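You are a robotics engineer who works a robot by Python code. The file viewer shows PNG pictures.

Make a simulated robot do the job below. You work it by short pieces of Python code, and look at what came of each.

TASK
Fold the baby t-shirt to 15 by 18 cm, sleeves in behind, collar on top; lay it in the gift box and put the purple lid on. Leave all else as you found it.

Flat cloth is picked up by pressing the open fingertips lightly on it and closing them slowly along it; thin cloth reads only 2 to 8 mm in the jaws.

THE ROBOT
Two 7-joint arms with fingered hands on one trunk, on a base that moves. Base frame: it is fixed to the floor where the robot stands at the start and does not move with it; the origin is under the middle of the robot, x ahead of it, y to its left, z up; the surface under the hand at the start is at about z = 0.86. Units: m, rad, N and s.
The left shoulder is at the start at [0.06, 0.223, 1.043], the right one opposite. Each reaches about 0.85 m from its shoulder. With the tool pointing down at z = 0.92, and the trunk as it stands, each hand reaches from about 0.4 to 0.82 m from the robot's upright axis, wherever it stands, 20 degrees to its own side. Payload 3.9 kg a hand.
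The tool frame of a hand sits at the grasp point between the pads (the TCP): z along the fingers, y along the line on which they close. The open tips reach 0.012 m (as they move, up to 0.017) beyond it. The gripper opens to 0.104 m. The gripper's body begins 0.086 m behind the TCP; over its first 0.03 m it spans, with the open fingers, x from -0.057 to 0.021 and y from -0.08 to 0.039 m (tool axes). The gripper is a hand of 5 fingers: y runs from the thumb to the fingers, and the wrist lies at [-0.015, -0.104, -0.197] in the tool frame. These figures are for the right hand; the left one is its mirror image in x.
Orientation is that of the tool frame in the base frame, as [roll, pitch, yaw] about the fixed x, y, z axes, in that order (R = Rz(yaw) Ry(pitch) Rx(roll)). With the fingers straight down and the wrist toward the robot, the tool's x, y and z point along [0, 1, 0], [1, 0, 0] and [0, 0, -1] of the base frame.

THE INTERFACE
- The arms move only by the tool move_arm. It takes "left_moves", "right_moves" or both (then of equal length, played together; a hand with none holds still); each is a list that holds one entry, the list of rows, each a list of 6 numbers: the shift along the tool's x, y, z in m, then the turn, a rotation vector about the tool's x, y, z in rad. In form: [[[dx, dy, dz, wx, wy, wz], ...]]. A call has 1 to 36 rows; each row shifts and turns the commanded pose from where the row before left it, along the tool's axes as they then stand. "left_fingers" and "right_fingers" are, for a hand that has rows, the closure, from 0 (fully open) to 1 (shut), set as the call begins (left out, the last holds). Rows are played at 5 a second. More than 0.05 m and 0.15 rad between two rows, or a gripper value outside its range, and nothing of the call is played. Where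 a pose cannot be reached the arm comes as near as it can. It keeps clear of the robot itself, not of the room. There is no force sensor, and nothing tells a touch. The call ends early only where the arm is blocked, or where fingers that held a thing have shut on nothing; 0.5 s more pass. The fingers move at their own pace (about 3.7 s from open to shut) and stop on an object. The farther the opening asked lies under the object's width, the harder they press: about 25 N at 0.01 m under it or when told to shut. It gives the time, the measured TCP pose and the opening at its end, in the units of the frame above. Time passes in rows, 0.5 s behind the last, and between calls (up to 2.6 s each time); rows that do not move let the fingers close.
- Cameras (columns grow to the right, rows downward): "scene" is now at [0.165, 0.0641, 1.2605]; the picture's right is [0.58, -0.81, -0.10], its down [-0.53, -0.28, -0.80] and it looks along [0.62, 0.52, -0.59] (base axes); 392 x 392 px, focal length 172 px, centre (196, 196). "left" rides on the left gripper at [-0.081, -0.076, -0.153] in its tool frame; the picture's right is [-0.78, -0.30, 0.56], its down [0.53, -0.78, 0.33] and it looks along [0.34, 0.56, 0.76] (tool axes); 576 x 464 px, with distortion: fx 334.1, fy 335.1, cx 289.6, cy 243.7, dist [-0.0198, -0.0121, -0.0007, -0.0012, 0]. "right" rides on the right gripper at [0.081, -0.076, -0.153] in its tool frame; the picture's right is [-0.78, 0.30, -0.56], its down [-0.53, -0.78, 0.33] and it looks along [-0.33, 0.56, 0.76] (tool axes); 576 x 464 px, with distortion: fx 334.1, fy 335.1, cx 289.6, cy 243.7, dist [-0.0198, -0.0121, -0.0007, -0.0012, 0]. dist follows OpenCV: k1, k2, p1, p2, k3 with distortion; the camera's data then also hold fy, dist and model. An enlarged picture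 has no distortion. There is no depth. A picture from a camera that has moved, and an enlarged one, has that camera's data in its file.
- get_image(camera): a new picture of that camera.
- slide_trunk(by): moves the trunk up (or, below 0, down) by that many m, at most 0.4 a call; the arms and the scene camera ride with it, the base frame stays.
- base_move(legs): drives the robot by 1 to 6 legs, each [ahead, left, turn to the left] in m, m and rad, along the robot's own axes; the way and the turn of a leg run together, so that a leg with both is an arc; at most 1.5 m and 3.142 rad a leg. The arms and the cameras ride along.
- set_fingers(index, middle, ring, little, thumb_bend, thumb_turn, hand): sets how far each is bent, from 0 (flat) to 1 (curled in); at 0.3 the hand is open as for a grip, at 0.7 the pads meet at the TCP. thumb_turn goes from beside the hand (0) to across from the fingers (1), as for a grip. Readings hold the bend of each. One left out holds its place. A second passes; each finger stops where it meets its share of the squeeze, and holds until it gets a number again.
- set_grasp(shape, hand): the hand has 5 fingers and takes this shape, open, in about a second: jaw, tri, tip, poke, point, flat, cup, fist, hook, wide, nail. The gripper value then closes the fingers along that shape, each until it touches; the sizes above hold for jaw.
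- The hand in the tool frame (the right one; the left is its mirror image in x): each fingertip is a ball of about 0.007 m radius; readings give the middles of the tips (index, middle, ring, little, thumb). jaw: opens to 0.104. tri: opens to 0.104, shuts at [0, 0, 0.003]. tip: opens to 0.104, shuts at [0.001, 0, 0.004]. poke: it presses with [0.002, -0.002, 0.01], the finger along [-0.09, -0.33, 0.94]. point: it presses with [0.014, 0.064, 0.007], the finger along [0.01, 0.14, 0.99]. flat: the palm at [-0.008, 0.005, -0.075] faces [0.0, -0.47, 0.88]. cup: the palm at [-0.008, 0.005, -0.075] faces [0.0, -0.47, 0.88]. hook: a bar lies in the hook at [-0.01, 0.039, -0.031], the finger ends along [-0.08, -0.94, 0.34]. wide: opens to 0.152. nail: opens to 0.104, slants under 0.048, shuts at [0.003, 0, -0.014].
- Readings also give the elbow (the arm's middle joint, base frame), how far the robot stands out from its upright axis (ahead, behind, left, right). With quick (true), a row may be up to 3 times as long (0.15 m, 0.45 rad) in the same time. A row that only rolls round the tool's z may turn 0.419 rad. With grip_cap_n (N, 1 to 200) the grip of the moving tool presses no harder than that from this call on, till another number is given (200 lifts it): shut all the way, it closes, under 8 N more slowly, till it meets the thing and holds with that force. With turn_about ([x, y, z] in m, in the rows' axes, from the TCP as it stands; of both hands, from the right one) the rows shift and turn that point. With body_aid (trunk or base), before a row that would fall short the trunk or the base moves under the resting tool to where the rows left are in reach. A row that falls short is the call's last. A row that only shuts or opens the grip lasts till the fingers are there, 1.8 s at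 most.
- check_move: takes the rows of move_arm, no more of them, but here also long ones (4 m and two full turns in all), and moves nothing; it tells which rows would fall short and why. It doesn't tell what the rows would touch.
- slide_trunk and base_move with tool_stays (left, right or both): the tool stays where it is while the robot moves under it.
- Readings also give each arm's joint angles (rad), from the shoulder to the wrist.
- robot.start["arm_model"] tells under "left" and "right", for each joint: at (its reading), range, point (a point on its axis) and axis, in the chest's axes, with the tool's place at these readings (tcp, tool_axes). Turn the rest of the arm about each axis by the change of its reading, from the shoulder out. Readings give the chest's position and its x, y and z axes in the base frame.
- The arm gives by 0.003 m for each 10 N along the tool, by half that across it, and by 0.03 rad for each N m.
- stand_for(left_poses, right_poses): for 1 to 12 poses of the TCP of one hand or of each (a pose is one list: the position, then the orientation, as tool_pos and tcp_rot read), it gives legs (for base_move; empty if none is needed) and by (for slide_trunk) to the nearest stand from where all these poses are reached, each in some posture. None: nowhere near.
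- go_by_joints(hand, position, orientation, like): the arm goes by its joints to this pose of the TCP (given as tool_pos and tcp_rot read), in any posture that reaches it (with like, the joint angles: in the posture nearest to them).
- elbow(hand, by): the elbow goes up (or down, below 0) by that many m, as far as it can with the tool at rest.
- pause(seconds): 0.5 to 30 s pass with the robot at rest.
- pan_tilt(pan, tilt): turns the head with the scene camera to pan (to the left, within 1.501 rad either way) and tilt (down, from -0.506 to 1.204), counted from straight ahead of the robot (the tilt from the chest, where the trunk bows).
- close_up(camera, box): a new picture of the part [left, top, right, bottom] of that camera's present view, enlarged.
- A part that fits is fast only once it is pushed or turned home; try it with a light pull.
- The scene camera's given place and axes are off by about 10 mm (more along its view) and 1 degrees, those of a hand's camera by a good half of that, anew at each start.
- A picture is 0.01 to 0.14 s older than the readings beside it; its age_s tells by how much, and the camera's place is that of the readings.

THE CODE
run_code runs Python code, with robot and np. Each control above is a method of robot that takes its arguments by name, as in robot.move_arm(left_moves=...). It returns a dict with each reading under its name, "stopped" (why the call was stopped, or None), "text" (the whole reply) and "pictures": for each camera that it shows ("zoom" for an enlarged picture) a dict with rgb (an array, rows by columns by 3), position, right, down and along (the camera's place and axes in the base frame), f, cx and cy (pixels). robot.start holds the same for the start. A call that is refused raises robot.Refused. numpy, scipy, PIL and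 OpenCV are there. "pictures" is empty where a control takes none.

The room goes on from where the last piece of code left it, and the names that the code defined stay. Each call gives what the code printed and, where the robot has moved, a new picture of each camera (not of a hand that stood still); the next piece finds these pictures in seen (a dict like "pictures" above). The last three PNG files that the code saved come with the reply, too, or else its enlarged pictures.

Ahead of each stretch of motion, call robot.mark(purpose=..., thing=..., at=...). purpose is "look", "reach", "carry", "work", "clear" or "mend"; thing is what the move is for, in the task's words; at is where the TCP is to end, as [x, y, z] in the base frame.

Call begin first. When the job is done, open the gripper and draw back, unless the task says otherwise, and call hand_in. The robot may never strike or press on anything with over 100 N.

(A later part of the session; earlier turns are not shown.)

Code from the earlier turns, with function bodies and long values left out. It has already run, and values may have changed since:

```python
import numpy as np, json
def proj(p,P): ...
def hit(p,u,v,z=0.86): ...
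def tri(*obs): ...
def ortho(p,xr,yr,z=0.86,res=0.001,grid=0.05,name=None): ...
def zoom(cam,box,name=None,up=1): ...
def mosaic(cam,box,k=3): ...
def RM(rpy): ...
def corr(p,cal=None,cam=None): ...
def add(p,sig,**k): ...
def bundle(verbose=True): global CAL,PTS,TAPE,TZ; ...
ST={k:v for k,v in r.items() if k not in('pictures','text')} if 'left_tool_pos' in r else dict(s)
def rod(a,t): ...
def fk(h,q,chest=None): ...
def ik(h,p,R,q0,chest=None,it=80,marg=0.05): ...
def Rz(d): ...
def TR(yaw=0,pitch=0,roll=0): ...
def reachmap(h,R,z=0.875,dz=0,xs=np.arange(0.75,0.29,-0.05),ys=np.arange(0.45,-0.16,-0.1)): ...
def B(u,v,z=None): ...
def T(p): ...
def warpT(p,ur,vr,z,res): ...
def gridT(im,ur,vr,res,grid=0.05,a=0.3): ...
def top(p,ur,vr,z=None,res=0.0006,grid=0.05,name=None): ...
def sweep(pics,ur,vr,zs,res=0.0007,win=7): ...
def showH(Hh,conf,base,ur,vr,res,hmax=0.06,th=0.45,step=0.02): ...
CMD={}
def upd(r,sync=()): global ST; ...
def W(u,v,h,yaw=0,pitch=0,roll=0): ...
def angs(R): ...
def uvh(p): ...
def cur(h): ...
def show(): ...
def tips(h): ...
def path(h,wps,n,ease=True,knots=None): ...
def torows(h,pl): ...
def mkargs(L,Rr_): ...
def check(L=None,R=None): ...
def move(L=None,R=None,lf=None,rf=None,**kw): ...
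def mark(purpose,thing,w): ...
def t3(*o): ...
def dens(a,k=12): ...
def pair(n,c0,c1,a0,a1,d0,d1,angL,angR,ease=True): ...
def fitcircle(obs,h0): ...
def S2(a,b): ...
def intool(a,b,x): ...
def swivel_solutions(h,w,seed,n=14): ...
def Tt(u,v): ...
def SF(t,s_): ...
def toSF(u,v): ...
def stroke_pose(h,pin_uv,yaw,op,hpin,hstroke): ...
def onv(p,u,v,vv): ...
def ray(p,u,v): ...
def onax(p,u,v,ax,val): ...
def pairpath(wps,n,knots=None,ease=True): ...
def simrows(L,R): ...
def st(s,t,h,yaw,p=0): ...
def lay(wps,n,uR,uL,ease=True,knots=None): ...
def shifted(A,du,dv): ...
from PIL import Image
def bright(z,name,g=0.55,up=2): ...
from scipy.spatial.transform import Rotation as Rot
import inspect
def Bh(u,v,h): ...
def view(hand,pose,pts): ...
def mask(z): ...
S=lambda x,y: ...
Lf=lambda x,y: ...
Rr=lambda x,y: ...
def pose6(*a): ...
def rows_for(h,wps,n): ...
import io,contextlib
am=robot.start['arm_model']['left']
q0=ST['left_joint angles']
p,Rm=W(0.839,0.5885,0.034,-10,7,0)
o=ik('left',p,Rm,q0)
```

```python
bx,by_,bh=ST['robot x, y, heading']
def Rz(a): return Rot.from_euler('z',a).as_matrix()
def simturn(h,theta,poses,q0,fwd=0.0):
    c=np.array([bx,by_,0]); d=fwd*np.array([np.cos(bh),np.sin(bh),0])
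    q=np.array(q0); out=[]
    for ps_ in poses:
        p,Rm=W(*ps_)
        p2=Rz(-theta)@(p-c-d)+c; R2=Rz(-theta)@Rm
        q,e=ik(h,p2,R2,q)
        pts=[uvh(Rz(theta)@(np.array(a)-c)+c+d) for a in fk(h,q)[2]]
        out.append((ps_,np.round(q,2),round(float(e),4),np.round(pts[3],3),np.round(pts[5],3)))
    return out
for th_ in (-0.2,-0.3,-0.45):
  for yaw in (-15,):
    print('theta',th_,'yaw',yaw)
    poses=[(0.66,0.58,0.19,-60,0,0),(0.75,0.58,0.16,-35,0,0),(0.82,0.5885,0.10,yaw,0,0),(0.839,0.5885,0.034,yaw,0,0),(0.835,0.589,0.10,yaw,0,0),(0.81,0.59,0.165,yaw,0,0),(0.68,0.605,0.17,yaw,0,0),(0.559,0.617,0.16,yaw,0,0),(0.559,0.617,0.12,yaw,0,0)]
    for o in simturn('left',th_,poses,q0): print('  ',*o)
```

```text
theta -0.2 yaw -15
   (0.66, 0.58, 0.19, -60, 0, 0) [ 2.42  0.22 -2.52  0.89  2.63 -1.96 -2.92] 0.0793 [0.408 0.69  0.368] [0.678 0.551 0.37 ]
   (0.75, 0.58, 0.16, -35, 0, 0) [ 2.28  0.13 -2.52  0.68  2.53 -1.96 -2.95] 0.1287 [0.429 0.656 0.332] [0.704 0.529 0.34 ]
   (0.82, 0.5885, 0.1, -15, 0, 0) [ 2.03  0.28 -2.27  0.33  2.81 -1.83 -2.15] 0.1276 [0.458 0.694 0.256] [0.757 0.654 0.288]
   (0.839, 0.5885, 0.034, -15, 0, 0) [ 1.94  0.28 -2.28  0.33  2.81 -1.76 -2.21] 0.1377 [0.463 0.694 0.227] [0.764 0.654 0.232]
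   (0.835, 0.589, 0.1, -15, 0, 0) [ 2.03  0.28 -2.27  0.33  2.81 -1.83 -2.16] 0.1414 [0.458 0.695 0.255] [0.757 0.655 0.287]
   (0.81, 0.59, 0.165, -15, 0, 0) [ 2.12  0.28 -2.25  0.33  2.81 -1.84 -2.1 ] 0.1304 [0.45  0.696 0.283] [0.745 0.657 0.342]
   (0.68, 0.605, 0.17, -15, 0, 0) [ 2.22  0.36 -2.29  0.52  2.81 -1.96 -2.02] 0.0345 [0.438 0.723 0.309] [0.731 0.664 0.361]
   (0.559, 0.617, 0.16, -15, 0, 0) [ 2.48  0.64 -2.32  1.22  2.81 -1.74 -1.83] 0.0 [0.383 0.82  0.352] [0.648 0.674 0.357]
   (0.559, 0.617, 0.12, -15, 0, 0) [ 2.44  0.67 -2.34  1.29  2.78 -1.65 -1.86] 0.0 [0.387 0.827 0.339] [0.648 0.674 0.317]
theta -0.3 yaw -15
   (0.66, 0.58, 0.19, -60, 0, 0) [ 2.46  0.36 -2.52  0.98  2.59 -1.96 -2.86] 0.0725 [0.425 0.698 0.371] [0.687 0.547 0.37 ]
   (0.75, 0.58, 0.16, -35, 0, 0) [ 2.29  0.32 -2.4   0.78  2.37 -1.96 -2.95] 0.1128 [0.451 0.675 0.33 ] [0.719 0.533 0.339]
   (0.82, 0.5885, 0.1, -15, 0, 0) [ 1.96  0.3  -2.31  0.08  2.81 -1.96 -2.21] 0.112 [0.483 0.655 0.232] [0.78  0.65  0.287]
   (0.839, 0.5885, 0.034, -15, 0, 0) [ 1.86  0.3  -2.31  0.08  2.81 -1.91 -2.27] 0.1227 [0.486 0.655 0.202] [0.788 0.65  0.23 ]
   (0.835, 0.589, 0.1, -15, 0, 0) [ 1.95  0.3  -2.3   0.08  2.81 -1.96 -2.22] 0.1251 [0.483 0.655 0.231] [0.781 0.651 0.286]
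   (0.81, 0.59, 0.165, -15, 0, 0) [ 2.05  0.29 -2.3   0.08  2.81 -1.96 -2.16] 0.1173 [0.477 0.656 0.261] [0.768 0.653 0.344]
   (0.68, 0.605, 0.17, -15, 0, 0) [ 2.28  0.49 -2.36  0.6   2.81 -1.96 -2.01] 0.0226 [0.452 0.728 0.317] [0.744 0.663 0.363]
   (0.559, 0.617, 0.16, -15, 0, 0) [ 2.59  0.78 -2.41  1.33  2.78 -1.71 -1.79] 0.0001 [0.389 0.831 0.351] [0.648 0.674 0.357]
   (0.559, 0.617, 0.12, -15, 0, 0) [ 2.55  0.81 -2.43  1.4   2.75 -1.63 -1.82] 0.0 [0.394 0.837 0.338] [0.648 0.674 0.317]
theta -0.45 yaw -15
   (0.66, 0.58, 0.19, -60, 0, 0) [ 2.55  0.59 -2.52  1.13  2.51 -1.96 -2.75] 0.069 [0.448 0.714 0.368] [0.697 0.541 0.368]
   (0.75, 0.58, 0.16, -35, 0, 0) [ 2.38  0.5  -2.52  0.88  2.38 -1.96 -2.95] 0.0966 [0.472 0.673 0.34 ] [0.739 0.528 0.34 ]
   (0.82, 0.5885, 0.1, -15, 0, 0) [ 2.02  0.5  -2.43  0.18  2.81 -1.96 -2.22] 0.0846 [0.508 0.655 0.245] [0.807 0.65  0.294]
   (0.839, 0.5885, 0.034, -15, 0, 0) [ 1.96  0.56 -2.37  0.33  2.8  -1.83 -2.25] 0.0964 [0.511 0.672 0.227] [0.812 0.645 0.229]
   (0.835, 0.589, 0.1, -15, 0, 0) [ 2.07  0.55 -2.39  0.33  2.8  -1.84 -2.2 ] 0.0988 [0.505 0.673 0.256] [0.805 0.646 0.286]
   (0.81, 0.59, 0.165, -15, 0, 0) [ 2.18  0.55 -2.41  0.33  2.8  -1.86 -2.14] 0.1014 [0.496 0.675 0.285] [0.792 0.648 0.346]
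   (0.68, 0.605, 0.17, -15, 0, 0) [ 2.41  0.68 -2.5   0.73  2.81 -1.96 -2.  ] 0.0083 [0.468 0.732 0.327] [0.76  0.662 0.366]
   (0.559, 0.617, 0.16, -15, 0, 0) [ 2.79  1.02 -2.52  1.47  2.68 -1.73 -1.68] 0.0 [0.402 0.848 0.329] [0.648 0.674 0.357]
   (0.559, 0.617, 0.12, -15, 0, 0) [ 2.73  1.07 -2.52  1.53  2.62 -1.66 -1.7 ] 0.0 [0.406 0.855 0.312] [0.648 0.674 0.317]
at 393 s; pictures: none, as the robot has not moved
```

```python
qk=[1.88,0.06,-1.94,0.40,1.82,-0.79,0.19]
for th_ in (-0.2,-0.3,-0.45):
  for yaw in (-10,):
    print('theta',th_,'yaw',yaw)
    poses=[(0.839,0.5885,0.034,yaw,0,0),(0.837,0.5885,0.07,yaw,0,0),(0.83,0.589,0.11,yaw,0,0),(0.81,0.59,0.16,yaw,0,0),(0.75,0.598,0.165,yaw,0,0),(0.68,0.605,0.165,yaw,0,0),(0.62,0.61,0.165,yaw,0,0),(0.559,0.617,0.16,yaw,0,0),(0.559,0.617,0.12,yaw,0,0)]
    for o in simturn('left',th_,poses,qk): print('  ',*o)
```

```text
theta -0.2 yaw -10
   (0.839, 0.5885, 0.034, -10, 0, 0) [ 1.88  0.01 -2.08  0.08  1.9  -1.96  2.74] 0.1435 [0.456 0.604 0.213] [0.75  0.543 0.249]
   (0.837, 0.5885, 0.07, -10, 0, 0) [ 1.93  0.01 -2.09  0.08  1.91 -1.96  2.73] 0.1472 [0.454 0.605 0.229] [0.746 0.543 0.28 ]
   (0.83, 0.589, 0.11, -10, 0, 0) [ 1.99  0.01 -2.12  0.08  1.94 -1.96  2.72] 0.1512 [0.451 0.604 0.246] [0.739 0.542 0.314]
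   (0.81, 0.59, 0.16, -10, 0, 0) [ 2.06  0.   -2.18  0.08  1.99 -1.96  2.7 ] 0.1554 [0.445 0.603 0.269] [0.727 0.541 0.358]
   (0.75, 0.598, 0.165, -10, 0, 0) [ 2.25  0.15 -2.52  0.59  2.35 -1.96  2.9 ] 0.1059 [0.435 0.66  0.32 ] [0.717 0.553 0.343]
   (0.68, 0.605, 0.165, -10, 0, 0) [ 2.35  0.22 -2.52  0.81  2.4  -1.96  2.95] 0.0738 [0.421 0.686 0.349] [0.695 0.558 0.348]
   (0.62, 0.61, 0.165, -10, 0, 0) [ 2.44  0.28 -2.52  0.99  2.43 -1.96  2.95] 0.0646 [0.406 0.708 0.369] [0.672 0.564 0.353]
   (0.559, 0.617, 0.16, -10, 0, 0) [ 2.52  0.34 -2.52  1.17  2.46 -1.96  2.95] 0.0747 [0.39  0.731 0.386] [0.645 0.572 0.354]
   (0.559, 0.617, 0.12, -10, 0, 0) [ 2.44  0.33 -2.52  1.13  2.45 -1.96  2.95] 0.0695 [0.406 0.725 0.366] [0.663 0.57  0.318]
theta -0.3 yaw -10
   (0.839, 0.5885, 0.034, -10, 0, 0) [ 1.94  0.23 -2.11  0.33  1.94 -1.92  2.86] 0.1249 [0.481 0.63  0.23 ] [0.769 0.538 0.245]
   (0.837, 0.5885, 0.07, -10, 0, 0) [ 1.99  0.22 -2.14  0.33  1.96 -1.93  2.84] 0.1311 [0.478 0.63  0.247] [0.765 0.538 0.277]
   (0.83, 0.589, 0.11, -10, 0, 0) [ 2.06  0.21 -2.18  0.33  1.99 -1.93  2.83] 0.1389 [0.473 0.629 0.266] [0.758 0.537 0.312]
   (0.81, 0.59, 0.16, -10, 0, 0) [ 2.14  0.2  -2.26  0.33  2.05 -1.93  2.81] 0.1503 [0.465 0.627 0.291] [0.746 0.535 0.357]
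   (0.75, 0.598, 0.165, -10, 0, 0) [ 2.29  0.29 -2.52  0.67  2.31 -1.96  2.94] 0.0961 [0.452 0.665 0.328] [0.732 0.55  0.343]
   (0.68, 0.605, 0.165, -10, 0, 0) [ 2.38  0.36 -2.52  0.88  2.34 -1.96  2.95] 0.0731 [0.439 0.693 0.35 ] [0.711 0.559 0.346]
   (0.62, 0.61, 0.165, -10, 0, 0) [ 2.46  0.43 -2.52  1.06  2.37 -1.96  2.95] 0.0762 [0.425 0.718 0.366] [0.687 0.567 0.35 ]
   (0.559, 0.617, 0.16, -10, 0, 0) [ 2.54  0.49 -2.52  1.23  2.39 -1.96  2.95] 0.0951 [0.41  0.744 0.378] [0.66  0.574 0.35 ]
   (0.559, 0.617, 0.12, -10, 0, 0) [ 2.46  0.49 -2.52  1.2   2.38 -1.96  2.95] 0.0886 [0.425 0.738 0.36 ] [0.676 0.574 0.314]
theta -0.45 yaw -10
   (0.839, 0.5885, 0.034, -10, 0, 0) [ 1.96  0.58 -1.92  0.77  1.8  -1.96 -2.95] 0.1373 [0.509 0.674 0.234] [0.769 0.518 0.23 ]
   (0.837, 0.5885, 0.07, -10, 0, 0) [ 2.05  0.57 -2.02  0.79  1.88 -1.96 -2.95] 0.1411 [0.505 0.676 0.257] [0.764 0.519 0.26 ]
   (0.83, 0.589, 0.11, -10, 0, 0) [ 2.16  0.57 -2.13  0.81  1.98 -1.96 -2.95] 0.1441 [0.497 0.678 0.283] [0.756 0.521 0.292]
   (0.81, 0.59, 0.16, -10, 0, 0) [ 2.3   0.55 -2.29  0.87  2.11 -1.96 -2.95] 0.144 [0.483 0.681 0.318] [0.741 0.523 0.333]
   (0.75, 0.598, 0.165, -10, 0, 0) [ 2.41  0.56 -2.43  1.01  2.25 -1.96 -2.95] 0.1095 [0.468 0.695 0.342] [0.721 0.528 0.341]
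   (0.68, 0.605, 0.165, -10, 0, 0) [ 2.53  0.6  -2.52  1.18  2.33 -1.96 -2.95] 0.0713 [0.451 0.716 0.362] [0.694 0.536 0.344]
   (0.62, 0.61, 0.165, -10, 0, 0) [ 2.6   0.67 -2.52  1.34  2.35 -1.96 -2.95] 0.0511 [0.439 0.741 0.369] [0.667 0.543 0.345]
   (0.559, 0.617, 0.16, -10, 0, 0) [ 2.71  0.74 -2.52  1.58  2.42 -1.96 -2.77] 0.0356 [0.42  0.771 0.376] [0.616 0.542 0.344]
   (0.559, 0.617, 0.12, -10, 0, 0) [ 2.64  0.75 -2.52  1.57  2.39 -1.96 -2.8 ] 0.0123 [0.432 0.77  0.362] [0.631 0.546 0.313]
at 393 s; pictures: none, as the robot has not moved
```

```python
import types,dis
g=globals()
mine={'Rz','bx','by_','bh','S','Lf','Rr','pk','base','res','mask','view','Bh','w','o','p','Rm','q0','am','poses','th_','ur','vr','conf','Hh','b1','b2','bright','CAMT','pose','pose6','rows_for','qk','simturn','Z','c','t','P','rr','z','h','ps','L','R','r','im','wp','hh','yaw','pitch','x','y','n'}
def gl(code):
    s=set(i.argval for i in dis.get_instructions(code) if i.opname=='LOAD_GLOBAL')
    for k in code.co_consts:
        if isinstance(k,types.CodeType): s|=gl(k)
    return s
for k,v in list(g.items()):
    if isinstance(v,types.FunctionType) and v.__globals__ is g and k not in mine:
        u_=gl(v.__code__)&mine
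        if u_: print(k,u_)
dis.dis(W)
for nm in ('Rx','Ry'):
    if nm in g: dis.dis(g[nm])
```

```text
TR {'Rz'}
intool {'c'}
  9           RESUME                   0

 11           LOAD_GLOBAL              1 (B + NULL)
              LOAD_FAST_LOAD_FAST      1 (u, v)
              LOAD_GLOBAL              2 (TZ)
              LOAD_FAST                2 (h)
              BINARY_OP                0 (+)
              CALL                     3
              LOAD_GLOBAL              4 (RT)
              LOAD_GLOBAL              7 (TR + NULL)
              LOAD_FAST_LOAD_FAST     52 (yaw, pitch)
              LOAD_FAST                5 (roll)
              CALL                     3
              BINARY_OP                4 (@)
              BUILD_TUPLE              2
              RETURN_VALUE
at 393 s; pictures: none, as the robot has not moved
```

```python
dis.dis(TR)
print([k for k in g if k.startswith('R') ])
for nm in ('Rx','Ry'):
    if nm in g: print(nm, g[nm])
```

```text
30           RESUME                   0

 32           LOAD_GLOBAL              1 (Rz + NULL)
              LOAD_FAST                0 (yaw)
              CALL                     1
              LOAD_GLOBAL              2 (R0)
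              BINARY_OP                4 (@)
              LOAD_GLOBAL              4 (Rot)
              LOAD_ATTR                7 (from_euler + NULL|self)
              LOAD_CONST               1 ('x')
              LOAD_FAST                1 (pitch)
              UNARY_NEGATIVE
              LOAD_CONST               2 (True)
              LOAD_CONST               3 (('degrees',))
              CALL_KW                  3
              LOAD_ATTR                9 (as_matrix + NULL|self)
              CALL                     0
              BINARY_OP                4 (@)
              LOAD_GLOBAL              4 (Rot)
              LOAD_ATTR                7 (from_euler + NULL|self)
              LOAD_CONST               4 ('y')
              LOAD_FAST                2 (roll)
              LOAD_CONST               2 (True)
              LOAD_CONST               3 (('degrees',))
              CALL_KW                  3
              LOAD_ATTR                9 (as_matrix + NULL|self)
              CALL                     0
              BINARY_OP                4 (@)
              RETURN_VALUE
['Rot', 'RM', 'Rr', 'R0', 'Rz', 'RT', 'Rr_', 'R2', 'RR_', 'R', 'RR', 'Rh', 'Rb', 'Rm']
at 393 s; pictures: none, as the robot has not moved
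```

```python
def Rz(a): return Rot.from_euler('z',a,degrees=True).as_matrix()
for h_ in ('left','right'):
    p_,R_=W(*cur(h_))
    print(h_,np.abs(p_-CMD[h_][0]).max(),np.abs(R_-CMD[h_][1]).max(), np.round(Rot.from_matrix(R_).as_euler('xyz'),3),ST[h_+'_tcp_rot'])
def Rzr(a): return Rot.from_euler('z',a).as_matrix()
def simturn(h,theta,poses,q0,fwd=0.0):
    c=np.array([bx,by_,0]); d=fwd*np.array([np.cos(bh),np.sin(bh),0])
    q=np.array(q0); out=[]
    for ps_ in poses:
        p,Rm=W(*ps_)
        p2=Rzr(-theta)@(p-c-d)+c; R2=Rzr(-theta)@Rm
        q,e=ik(h,p2,R2,q)
        pts=[uvh(Rzr(theta)@(np.array(a)-c)+c+d) for a in fk(h,q)[2]]
        out.append((ps_,np.round(q,2),round(float(e),4),np.round(pts[3],3),np.round(pts[5],3)))
    return out
for th_ in (-0.2,-0.3,-0.45):
  for yaw in (-10,):
    print('theta',th_,'yaw',yaw)
    poses=[(0.839,0.5885,0.034,yaw,0,0),(0.837,0.5885,0.07,yaw,0,0),(0.83,0.589,0.11,yaw,0,0),(0.81,0.59,0.16,yaw,0,0),(0.75,0.598,0.165,yaw,0,0),(0.68,0.605,0.165,yaw,0,0),(0.62,0.61,0.165,yaw,0,0),(0.559,0.617,0.16,yaw,0,0),(0.559,0.617,0.12,yaw,0,0)]
    for o in simturn('left',th_,poses,qk): print('  ',*o)
```

```text
left 0.0 0.0 [-3.002  0.     0.209] [-3.002, 0.0, 0.206]
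right 0.0 1.1102230246251565e-16 [-3.002  0.    -3.108] [-3.006, 0.0, -3.11]
theta -0.2 yaw -10
   (0.839, 0.5885, 0.034, -10, 0, 0) [ 1.98  0.41 -2.03  0.7   1.78 -0.89  0.34] 0.0 [0.457 0.733 0.243] [0.739 0.621 0.231]
   (0.837, 0.5885, 0.07, -10, 0, 0) [ 2.04  0.4  -2.01  0.68  1.8  -0.95  0.31] 0.0001 [0.454 0.73  0.259] [0.737 0.621 0.267]
   (0.83, 0.589, 0.11, -10, 0, 0) [ 2.1   0.4  -2.    0.68  1.82 -1.02  0.3 ] 0.0001 [0.449 0.731 0.278] [0.73  0.622 0.307]
   (0.81, 0.59, 0.16, -10, 0, 0) [ 2.2   0.43 -2.    0.75  1.82 -1.1   0.33] 0.0001 [0.436 0.743 0.306] [0.71  0.623 0.357]
   (0.75, 0.598, 0.165, -10, 0, 0) [ 2.36  0.61 -2.07  1.19  1.73 -1.08  0.57] 0.0 [0.404 0.805 0.331] [0.65  0.631 0.362]
   (0.68, 0.605, 0.165, -10, 0, 0) [ 2.5   0.76 -2.11  1.55  1.65 -1.11  0.77] 0.0 [0.368 0.853 0.342] [0.58  0.638 0.362]
   (0.62, 0.61, 0.165, -10, 0, 0) [ 2.61  0.87 -2.13  1.8   1.61 -1.17  0.91] 0.0 [0.339 0.885 0.344] [0.52  0.643 0.362]
   (0.559, 0.617, 0.16, -10, 0, 0) [ 2.72  0.97 -2.14  2.03  1.59 -1.23  1.03] 0.0001 [0.311 0.914 0.338] [0.459 0.65  0.357]
   (0.559, 0.617, 0.12, -10, 0, 0) [ 2.66  0.99 -2.19  2.1   1.49 -1.17  1.1 ] 0.0 [0.317 0.917 0.325] [0.459 0.65  0.317]
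theta -0.3 yaw -10
   (0.839, 0.5885, 0.034, -10, 0, 0) [ 2.06  0.6  -2.11  0.9   1.73 -0.86  0.45] 0.0 [0.467 0.754 0.257] [0.739 0.621 0.231]
   (0.837, 0.5885, 0.07, -10, 0, 0) [ 2.12  0.59 -2.09  0.89  1.75 -0.93  0.42] 0.0 [0.463 0.753 0.271] [0.737 0.621 0.267]
   (0.83, 0.589, 0.11, -10, 0, 0) [ 2.18  0.59 -2.08  0.88  1.77 -1.    0.4 ] 0.0001 [0.457 0.754 0.289] [0.73  0.622 0.307]
   (0.81, 0.59, 0.16, -10, 0, 0) [ 2.28  0.61 -2.08  0.94  1.77 -1.09  0.42] 0.0001 [0.444 0.763 0.314] [0.71  0.623 0.357]
   (0.75, 0.598, 0.165, -10, 0, 0) [ 2.44  0.77 -2.13  1.31  1.68 -1.11  0.62] 0.0 [0.412 0.817 0.329] [0.65  0.631 0.362]
   (0.68, 0.605, 0.165, -10, 0, 0) [ 2.59  0.91 -2.17  1.64  1.6  -1.17  0.8 ] 0.0 [0.378 0.862 0.332] [0.58  0.638 0.362]
   (0.62, 0.61, 0.165, -10, 0, 0) [ 2.7   1.01 -2.19  1.88  1.57 -1.24  0.93] 0.0001 [0.352 0.893 0.326] [0.52  0.643 0.362]
   (0.559, 0.617, 0.16, -10, 0, 0) [ 2.81  1.12 -2.19  2.1   1.56 -1.34  1.04] 0.0001 [0.328 0.919 0.312] [0.459 0.65  0.357]
   (0.559, 0.617, 0.12, -10, 0, 0) [ 2.76  1.15 -2.24  2.17  1.46 -1.28  1.1 ] 0.0 [0.331 0.924 0.298] [0.459 0.65  0.317]
theta -0.45 yaw -10
   (0.839, 0.5885, 0.034, -10, 0, 0) [ 2.2   0.86 -2.23  1.12  1.64 -0.85  0.56] 0.0001 [0.478 0.772 0.267] [0.739 0.621 0.231]
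   (0.837, 0.5885, 0.07, -10, 0, 0) [ 2.26  0.85 -2.21  1.1   1.67 -0.92  0.52] 0.0 [0.474 0.772 0.28 ] [0.737 0.621 0.267]
   (0.83, 0.589, 0.11, -10, 0, 0) [ 2.32  0.85 -2.2   1.1   1.69 -1.    0.5 ] 0.0 [0.468 0.774 0.295] [0.73  0.622 0.307]
   (0.81, 0.59, 0.16, -10, 0, 0) [ 2.43  0.86 -2.19  1.13  1.69 -1.11  0.5 ] 0.0001 [0.455 0.782 0.314] [0.71  0.623 0.357]
   (0.75, 0.598, 0.165, -10, 0, 0) [ 2.6   1.   -2.24  1.45  1.6  -1.18  0.66] 0.0 [0.426 0.829 0.315] [0.65  0.631 0.362]
   (0.68, 0.605, 0.165, -10, 0, 0) [ 2.76  1.14 -2.26  1.76  1.52 -1.29  0.82] 0.0 [0.396 0.871 0.301] [0.58  0.638 0.362]
   (0.62, 0.61, 0.165, -10, 0, 0) [ 2.88  1.25 -2.26  1.98  1.5  -1.42  0.92] 0.0001 [0.376 0.897 0.281] [0.52  0.643 0.362]
   (0.559, 0.617, 0.16, -10, 0, 0) [ 2.92  1.37 -2.16  2.19  1.5  -1.58  1.02] 0.0 [0.363 0.917 0.25 ] [0.459 0.65  0.357]
   (0.559, 0.617, 0.12, -10, 0, 0) [ 2.86  1.44 -2.21  2.26  1.4  -1.53  1.05] 0.0 [0.361 0.923 0.229] [0.459 0.65  0.317]
at 393 s; pictures: none, as the robot has not moved
```

```python
mark('reach','purple lid',[0.825,0.5885,0.10])
r=robot.base_move(legs=[[0,0,-0.18]])
upd(r,sync=('left','right'))
show()
print(r['stopped'], ST['robot x, y, heading'], cur('left'), cur('right'))
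```

```text
left uvh [0.6297 0.5567 0.1848] ang [-100.5   -8.    -0. ] err [0. 0. 0.] w 0.0204 jaw q [2.155, 0.552, -1.602, 1.019, 2.215, -1.637, -0.983] elbow [0.421 0.791 0.295]
right uvh [0.532  0.4765 0.2257] ang [69.6 -8.  -0.1] err [0. 0. 0.] w 0.02 jaw q [2.199, 0.105, -1.417, 1.138, 2.042, -1.433, -0.253] elbow [0.337 0.181 0.326]
stopped None clock 394.5 chest [0.055 0.477 0.187]
None [-0.0693, 0.4779, 0.025] [ 6.29694965e-01  5.56695510e-01  1.84843001e-01 -1.00458643e+02
 -7.99806990e+00 -6.36110936e-15] [ 0.53197271  0.47648921  0.225743   69.63642533 -7.9980538  -0.11571717]
at 394 s; pictures: scene, right, left
```

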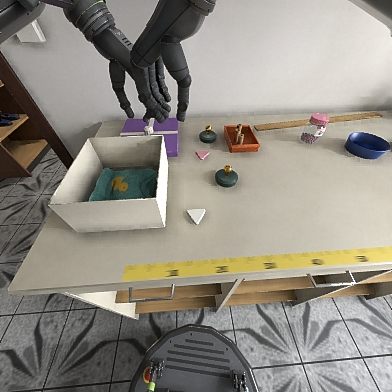

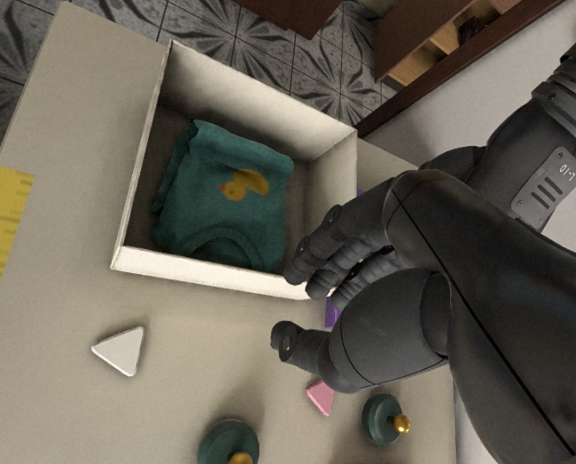

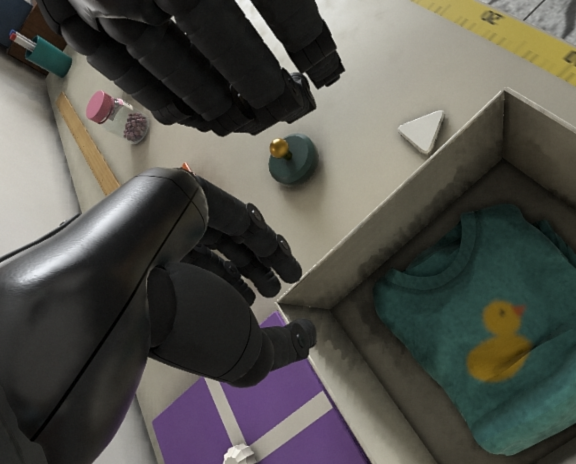

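```python
def zc(cam,cx_,cy_,half=24):
    z=zoom(cam,[int(cx_-half),int(cy_-half),int(cx_+half),int(cy_+half)],'tmp.png',1); z['cam']=cam
    return z
zs=[zc('scene',49,205,33),zc('scene',158,197,33),zc('scene',163,137,33),zc('scene',88,139,33)]
zh=[zc('right',172,41,39),zc('right',357,128,39),zc('right',122,245,39),zc('left',505,89,39),zc('left',276,301,39)]
def sheet(zz,name,half=100,k=3):
    ims=[]
    for z in zz:
        a=z['rgb']; H_,W_=a.shape[:2]
        x0,y0=W_//2-half//2,H_//2-half//2
        z['o']=(x0,y0); z['k']=k
        ims.append(np.array(Image.fromarray(a[y0:y0+half,x0:x0+half]).resize((half*k,half*k),Image.LANCZOS)))
    Image.fromarray(np.hstack(ims)).save(name)
sheet(zs,'s.png'); sheet(zh,'h.png')
print([z['rgb'].shape for z in zs+zh])
```

```text
[(392, 392, 3), (392, 392, 3), (392, 392, 3), (392, 392, 3), (461, 576, 3), (461, 576, 3), (461, 576, 3), (461, 576, 3), (461, 576, 3)]
at 394 s; pictures: tmp.png, s.png, h.png
```

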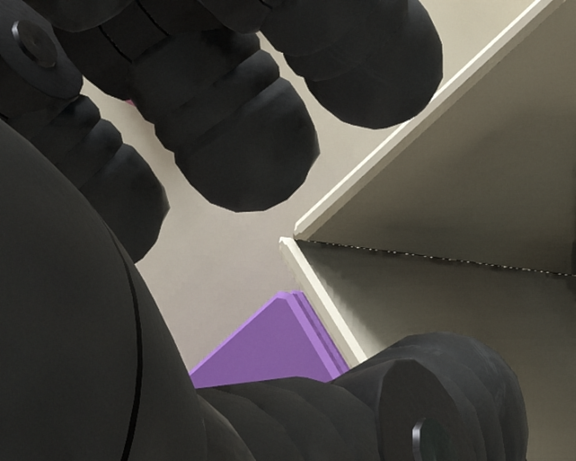

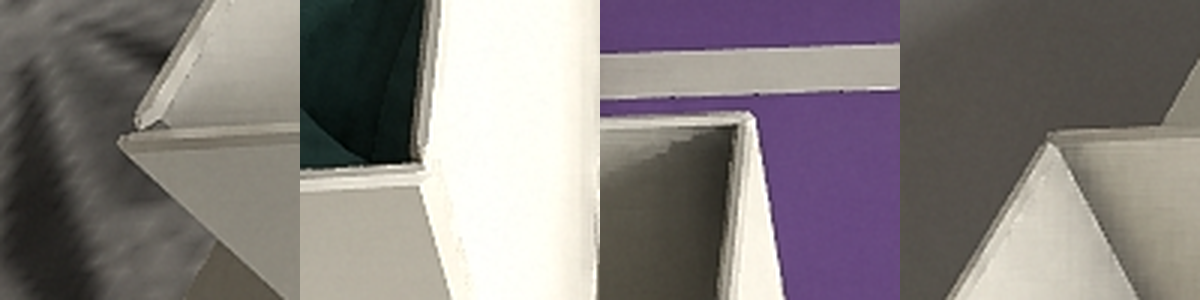

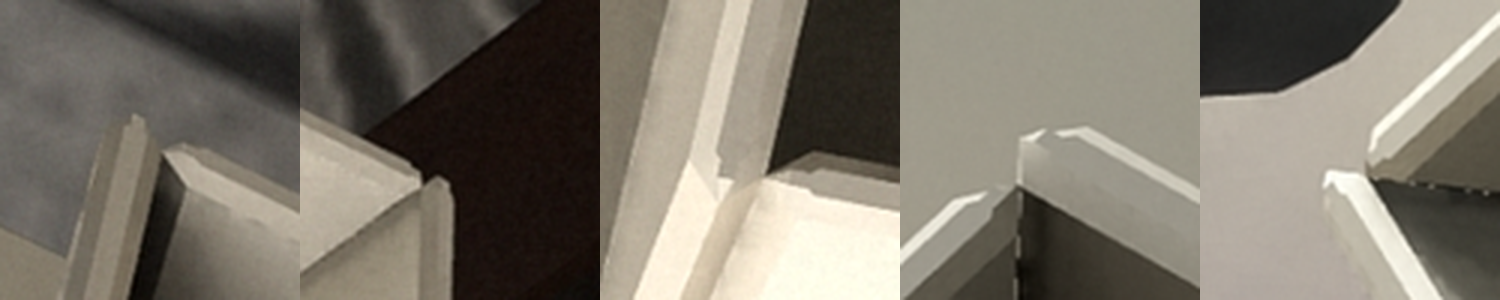

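```python
def sp(zz,X,Y):
    i=int(X//300); z=zz[i]
    return (z,z['o'][0]+(X-300*i)/3,z['o'][1]+Y/3)
NL=[sp(zs,123,135),sp(zh,135,118)]
NR=[sp(zs,424,176),sp(zh,702,180),sp(zh,1062,130)]
FR=[sp(zs,750,114),sp(zh,1335,173)]
FL=[sp(zs,1052,133),sp(zh,438,178)]
for nm,c_ in (('NL',NL),('NR',NR),('FR',FR),('FL',FL)):
    print(nm,t3(*c_),[np.round(onax(*a,2,0.107)[:2],4) for a in c_])
```

```text
NL (array([0.4452, 0.7188, 0.1076]), [0.0, 0.0]) [array([0.4458, 0.7196]), array([0.4452, 0.7195])]
NR (array([0.4442, 0.5159, 0.1073]), [0.0001, 0.0009, 0.001]) [array([0.4448, 0.516 ]), array([0.4449, 0.5153]), array([0.4433, 0.5164])]
FR (array([0.673 , 0.5156, 0.1069]), [0.0001, 0.0001]) [array([0.6732, 0.5155]), array([0.673 , 0.5158])]
FL (array([0.6735, 0.7192, 0.107 ]), [0.0004, 0.0004]) [array([0.6731, 0.7187]), array([0.6737, 0.7198])]
at 394 s; pictures: none, as the robot has not moved
```

```python
cs_=[(0.445,0.516,0.107),(0.673,0.516,0.107),(0.445,0.719,0.107),(0.44,0.51,0.14),(0.68,0.51,0.14),(0.839,0.5885,0.04)]
for pose in [(0.53,0.33,0.16,50,0,0),(0.52,0.33,0.16,45,10,0),(0.50,0.33,0.15,35,10,0),(0.52,0.30,0.16,50,15,0),(0.50,0.32,0.16,40,20,0),(0.48,0.34,0.14,30,15,0)]:
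    print(pose,view('right',pose,cs_))
```

```text
(0.53, 0.33, 0.16, 50, 0, 0) (array([0.419, 0.324, 0.313]), [(60, 64), (321, 114), (28, -152), (53, 27), (349, 100), (358, 117)])
(0.52, 0.33, 0.16, 45, 10, 0) (array([0.391, 0.316, 0.297]), [(38, 94), (287, 133), (-19, -104), (36, 56), (313, 117), (315, 137)])
(0.5, 0.33, 0.15, 35, 10, 0) (array([0.37 , 0.338, 0.287]), [(21, 94), (273, 106), (-111, -150), (19, 53), (299, 87), (293, 103)])
(0.52, 0.3, 0.16, 50, 15, 0) (array([0.385, 0.265, 0.288]), [(53, 74), (280, 139), (23, -73), (56, 35), (304, 124), (309, 155)])
(0.5, 0.32, 0.16, 40, 20, 0) (array([0.353, 0.303, 0.278]), [(29, 112), (256, 147), (-57, -66), (35, 74), (279, 131), (275, 154)])
(0.48, 0.34, 0.14, 30, 15, 0) (array([0.342, 0.354, 0.268]), [(38, 109), (266, 111), (-138, -139), (45, 67), (290, 92), (274, 109)])
at 394 s; pictures: none, as the robot has not moved
```

```python
L=path('left',[(0.68,0.575,0.18,-78,4,0),(0.77,0.588,0.15,-38,8,0),(0.836,0.5885,0.085,-10,0,0)],20)
R=path('right',[(0.505,0.375,0.195,55,8,0),(0.49,0.32,0.16,45,20,0)],14)
print(type(R),np.array(R).shape)
```

```text
<class 'numpy.ndarray'> (14, 6)
at 394 s; pictures: none, as the robot has not moved
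```

```python
R=np.vstack([R,np.zeros((6,6))])
c=check(L,R)
if 'every row is in reach' in c['text']:
    mark('reach','purple lid',[0.836,0.5885,0.085])
    r=move(L,R,lf=0.3)
```

```text
!! big row right_moves 0.6067124524847004 0.8557780554184499
right hand would fall short: row 15, 16, 17, 18, 19, 20 (row 15: joint 4 at its end (1 is at the shoulder); short by 0.421 m and 0.593 rad; another posture of the arm reaches the last pose; with body_aid the robot looks for a place from which the rows are in reach)
left fingertips at the last pose, as now bent (base frame): [[0.713, 0.743, 0.944], [0.713, 0.76, 0.944], [0.713, 0.777, 0.948], [0.714, 0.792, 0.96], [0.677, 0.748, 0.945]]
right fingertips at the last pose, as now bent (base frame): [[0.016, 0.009, 0.857], [0.019, -0.008, 0.857], [0.023, -0.023, 0.86], [0.028, -0.038, 0.872], [-0.018, -0.004, 0.858]]
at 394 s; pictures: scene
```

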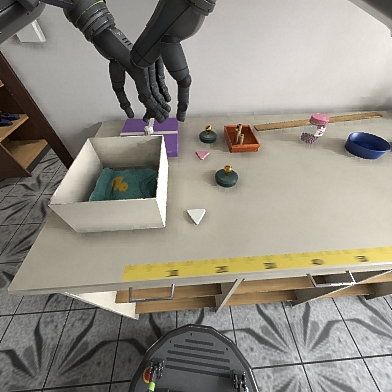

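```python
R=np.vstack([R[:14],np.tile(R[13],(6,1))])
print(np.round(R[-1],3),np.round(L[-1],3))
c=check(L,R)
if 'every row is in reach' in c['text']:
    mark('reach','purple lid',[0.836,0.5885,0.085])
    r=move(L,R,lf=0.3)
```

```text
[ 0.49  0.32  0.16 45.   20.    0.  ] [  0.836   0.588   0.085 -10.      0.      0.   ]
every row is in reach
left fingertips at the last pose, as now bent (base frame): [[0.713, 0.743, 0.944], [0.713, 0.76, 0.944], [0.713, 0.777, 0.948], [0.714, 0.792, 0.96], [0.677, 0.748, 0.945]]
right fingertips at the last pose, as now bent (base frame): [[0.418, 0.432, 1.024], [0.432, 0.422, 1.024], [0.445, 0.413, 1.028], [0.457, 0.402, 1.04], [0.405, 0.4, 1.013]]
left uvh [0.836  0.5882 0.085 ] ang [-10.3  -0.1  -0.1] err [-0.  -0.3  0. ] w 0.0738 jaw q [2.019, 0.342, -1.932, 0.593, 1.777, -1.007, 0.264] elbow [0.448 0.723 0.258]
right uvh [0.4905 0.3185 0.1588] ang [45.2 20.2  0.2] err [ 0.5 -1.5 -1.2] w 0.02 jaw q [2.012, 0.956, -1.445, 2.056, 1.672, -0.815, 0.23] elbow [ 0.197 -0.039  0.237]
stopped None clock 399.5 chest [0.055 0.475 0.187]
at 400 s; pictures: scene, right, left
```

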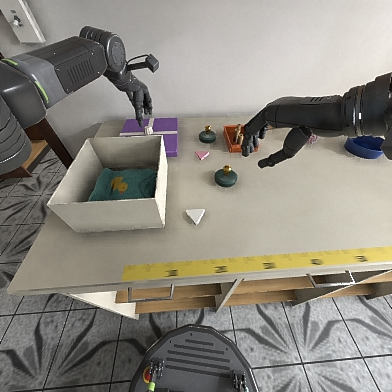

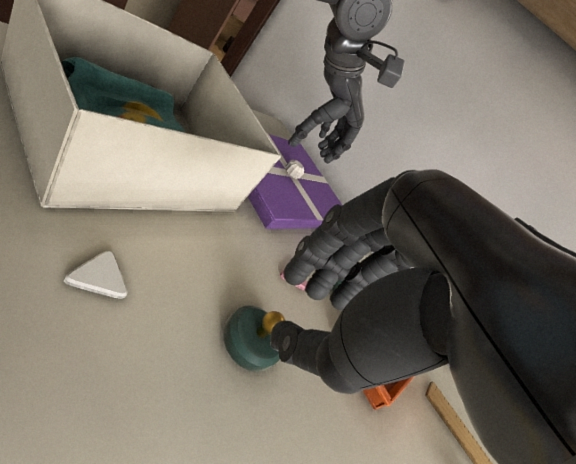

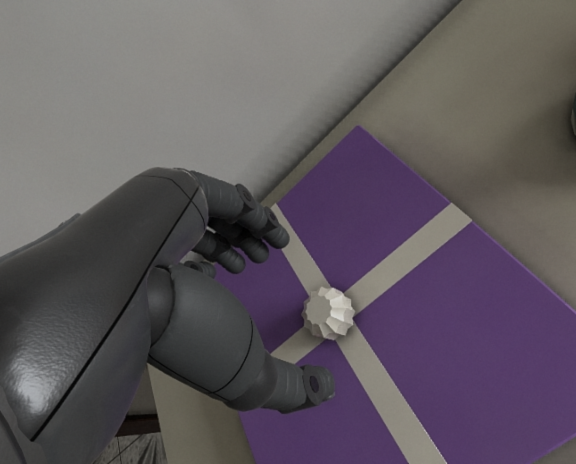

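```python
zL=zoom('left',[250,110,576,464],'l.png',2); zL['cam']='left'
zK=zoom('left',[280,274,378,352],'k.png',2); zK['cam']='left'
zR=zoom('right',[240,130,360,240],'r.png',2); zR['cam']='right'
zS=zoom('scene',[115,100,181,166],'tmp.png',3); zS['cam']='scene'
Image.fromarray(zL['rgb']).resize((1152,922),Image.LANCZOS).save('l.png')
Image.fromarray(zK['rgb']).resize((1152,922),Image.LANCZOS).save('k.png')
Image.fromarray(zR['rgb']).resize((1152,922),Image.LANCZOS).save('r.png')
```

```text
at 400 s; pictures: l.png, k.png, r.png
```

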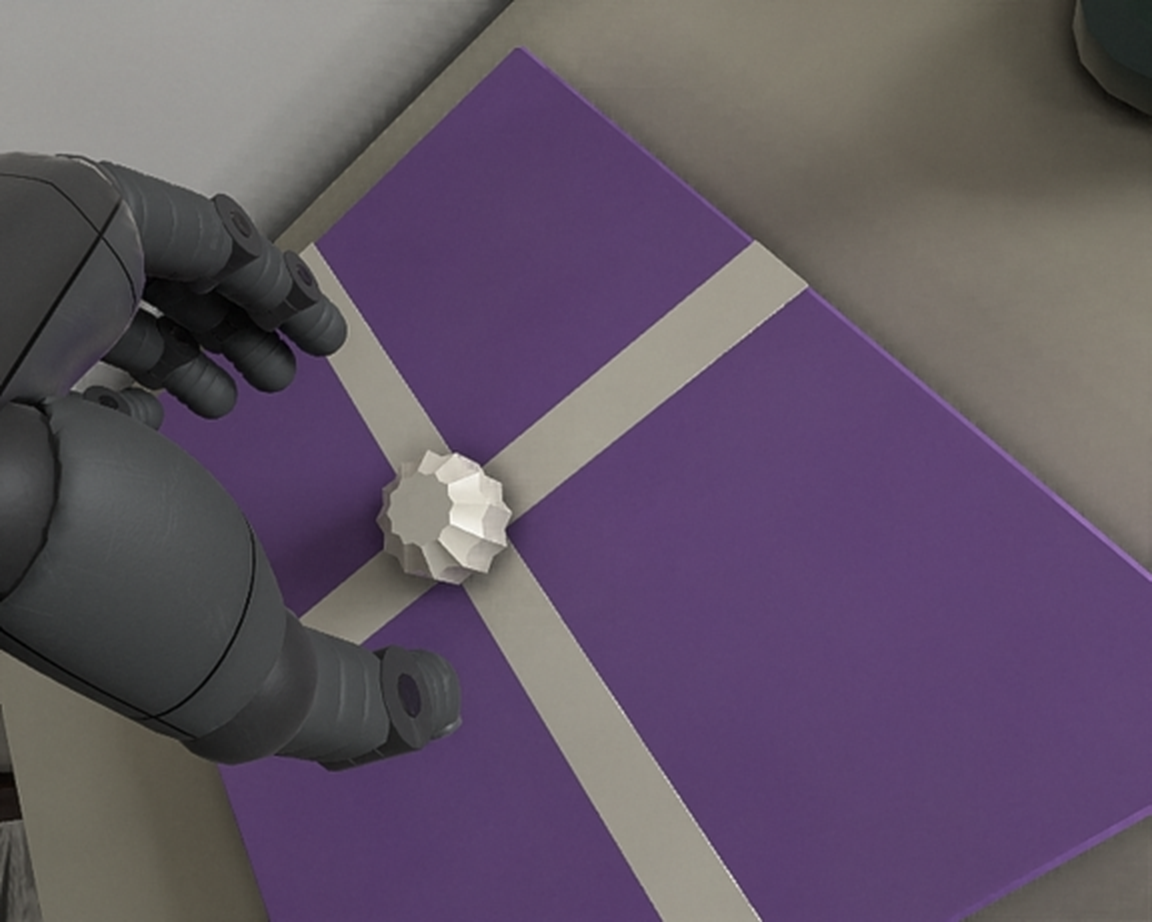

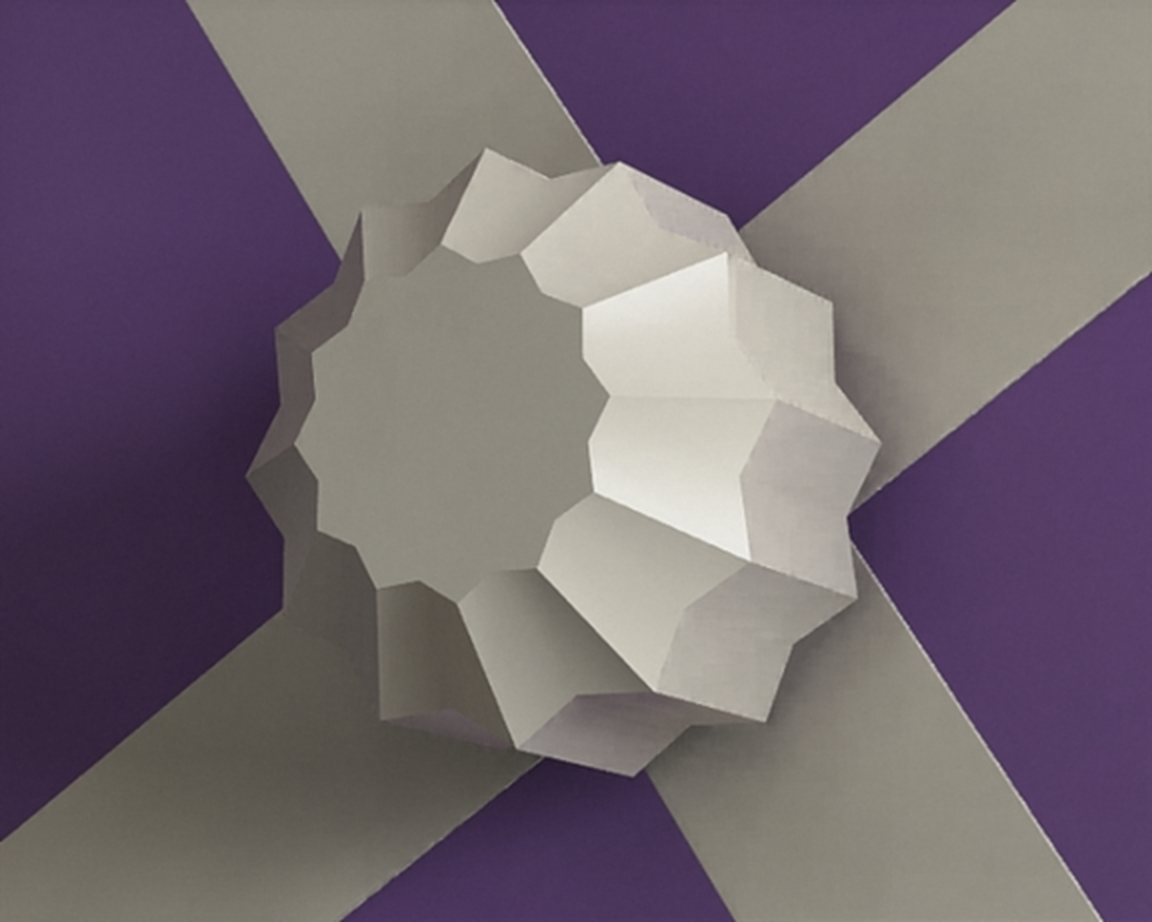

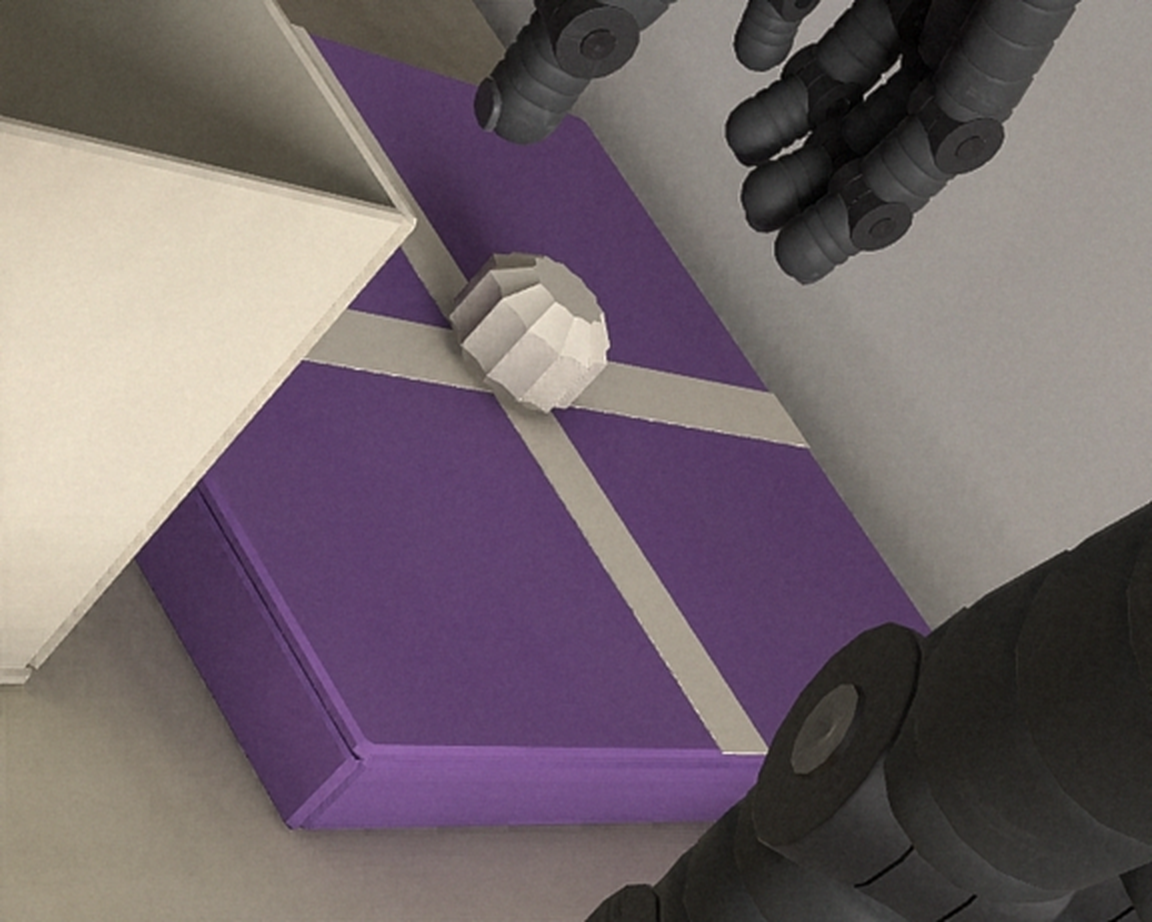

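```python
A=lambda x,y:(zL,x/2,y/2)
K=lambda x,y:(zK,x/2,y/2)
Q=lambda x,y:(zR,x/2,y/2)
print('knob top',t3(K(452,417),Q(567,288)), t3(K(452,417),S(582,439)))
print('right ribbon near',t3(A(808,286),Q(724,752)), t3(A(808,286),S(1084,597)))
print('far ribbon right',t3(A(313,243),Q(808,446)), t3(A(313,243),S(696,290)))
for hh in (0.021,0.022,0.023):
    print(hh,[np.round(onax(*A(x,y),2,hh)[:2],4).tolist() for x,y in [(519,46),(755,240),(808,286),(1150,574),(1150,812),(965,920),(222,770),(270,920),(313,243),(762,920),(663,920)]])
# rings of the knob
top_=[(521,252),(582,307),(609,396),(594,492),(538,567),(458,602),(378,588),(318,530),(295,443),(312,352),(365,280),(441,245)]
up_=[(620,162),(727,252),(777,398),(749,560),(654,690),(517,749),(382,719),(283,612),(247,476),(276,330),(362,212),(486,149)]
lo_=[(728,215),(831,300),(880,440),(856,598),(766,721),(634,776)]
def circ(P):
    P=np.array(P); M=np.c_[2*P,np.ones(len(P))]; s=np.linalg.lstsq(M,(P**2).sum(1),rcond=None)[0]
    return np.round(s[:2],4),round(float(np.sqrt(s[2]+s[0]**2+s[1]**2)),4)
for nm,pp,hs in (('top',top_,(0.043,0.045,0.047)),('up',up_,(0.036,0.038,0.04)),('lo',lo_,(0.024,0.026,0.028))):
    print(nm,[(h_,circ([onax(*K(x,y),2,h_)[:2] for x,y in pp])) for h_ in hs])
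```

```text
knob top (array([0.8414, 0.5896, 0.0441]), [0.0002, 0.0002]) (array([0.8417, 0.5891, 0.0436]), [0.0005, 0.0005])
right ribbon near (array([0.8307, 0.4817, 0.0209]), [0.0001, 0.0001]) (array([0.831 , 0.4815, 0.0199]), [0.0001, 0.0001])
far ribbon right (array([0.9617, 0.579 , 0.0201]), [0.0003, 0.0003]) (array([0.9636, 0.5792, 0.0184]), [0.0001, 0.0001])
0.021 [[0.9585, 0.4809], [0.849, 0.4813], [0.8306, 0.4818], [0.7469, 0.483], [0.7193, 0.5131], [0.7192, 0.5498], [0.8295, 0.6954], [0.7884, 0.697], [0.9611, 0.5787], [0.7342, 0.5817], [0.7427, 0.5998]]
0.022 [[0.9575, 0.4811], [0.8485, 0.4815], [0.8302, 0.482], [0.7469, 0.4832], [0.7194, 0.5132], [0.7193, 0.5496], [0.8291, 0.6946], [0.7882, 0.6962], [0.9601, 0.5784], [0.7343, 0.5814], [0.7427, 0.5995]]
0.023 [[0.9565, 0.4813], [0.848, 0.4817], [0.8298, 0.4822], [0.7469, 0.4834], [0.7195, 0.5132], [0.7195, 0.5495], [0.8287, 0.6938], [0.788, 0.6954], [0.9591, 0.5782], [0.7343, 0.5811], [0.7428, 0.5991]]
top [(0.043, (array([0.8421, 0.5901]), 0.0101)), (0.045, (array([0.8411, 0.5894]), 0.01)), (0.047, (array([0.8401, 0.5887]), 0.0099))]
up [(0.036, (array([0.8425, 0.5903]), 0.0173)), (0.038, (array([0.8415, 0.5897]), 0.0171)), (0.04, (array([0.8405, 0.589 ]), 0.0169))]
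lo [(0.024, (array([0.8416, 0.5898]), 0.0173)), (0.026, (array([0.8406, 0.5891]), 0.017)), (0.028, (array([0.8398, 0.5885]), 0.0169))]
at 400 s; pictures: none, as the robot has not moved
```

```python
print(ST['left_fingertips'])
mark('reach','purple lid',[0.8413,0.5895,0.035])
r=robot.set_grasp(shape='tri',hand='left'); upd(r)
print(ST['left_shape'],ST['left_gripper_width'],ST['left_fingertips'])
```

```text
[[-0.0057, 0.0428, 0.0038], [0.0113, 0.0429, 0.0045], [0.0287, 0.0421, -0.0002], [0.0417, 0.0421, -0.0118], [0.001, -0.0437, 0.0038]]
tri 0.0965 [[-0.0087, 0.0578, 0.0033], [0.0086, 0.0585, 0.004], [0.0253, -0.0091, -0.0498], [0.0372, -0.0086, -0.0554], [-0.0003, -0.0593, 0.0025]]
at 401 s; pictures: scene, left
```

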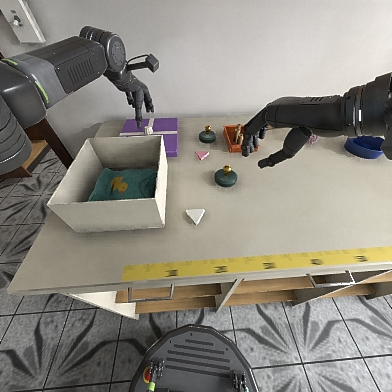

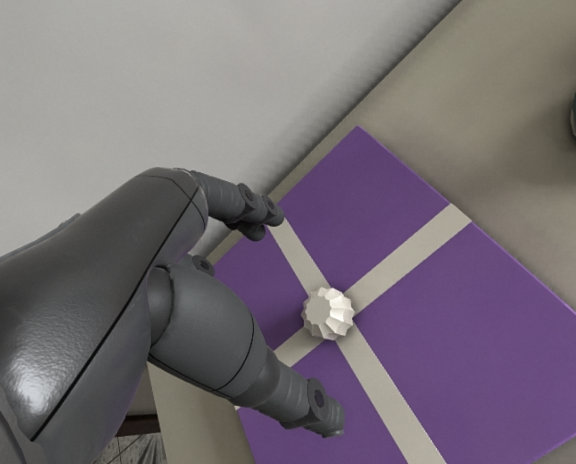

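```python
L=path('left',[(0.8405,0.5898,0.055,-10,0,0),(0.8405,0.5898,0.035,-10,0,0)],8)
c=check(L,None)
if 'every row is in reach' in c['text']:
    r=move(L,None,lf=0.52)
print(ST['left_fingertips']); print(tips('left'))
zR=zoom('right',[255,130,335,200],'r.png',2); zR['cam']='right'
zK=zoom('left',[230,220,380,370],'k.png',2); zK['cam']='left'
```

```text
every row is in reach
left fingertips at the last pose, as now bent (base frame): [[0.759, 0.744, 0.895], [0.759, 0.761, 0.894], [0.692, 0.775, 0.953], [0.691, 0.786, 0.959], [0.64, 0.749, 0.897]]
left uvh [0.8404 0.5899 0.0351] ang [-10.3  -0.1  -0.1] err [-0.1  0.1  0.1] w 0.0491 tri q [1.939, 0.36, -1.922, 0.621, 1.733, -0.929, 0.29] elbow [0.452 0.727 0.233]
right uvh [0.4904 0.3185 0.1588] ang [45.2 20.2  0.2] err [ 0.4 -1.5 -1.2] w 0.02 jaw q [2.012, 0.956, -1.445, 2.056, 1.672, -0.815, 0.232] elbow [ 0.197 -0.039  0.237]
stopped None clock 405.0 chest [0.055 0.475 0.187]
[[-0.0087, 0.0319, 0.0039], [0.0096, 0.0318, 0.0041], [0.0252, -0.007, -0.0563], [0.0368, -0.0078, -0.0615], [-0.0005, -0.033, 0.0028]]
[[0.87026101 0.57562853 0.03120961]
 [0.87342648 0.59365251 0.03097317]
 [0.83814763 0.61602504 0.09140357]
 [0.8394396  0.62759044 0.09658162]
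 [0.80786674 0.59527554 0.03239657]]
at 405 s; pictures: scene, left, r.png, k.png
```

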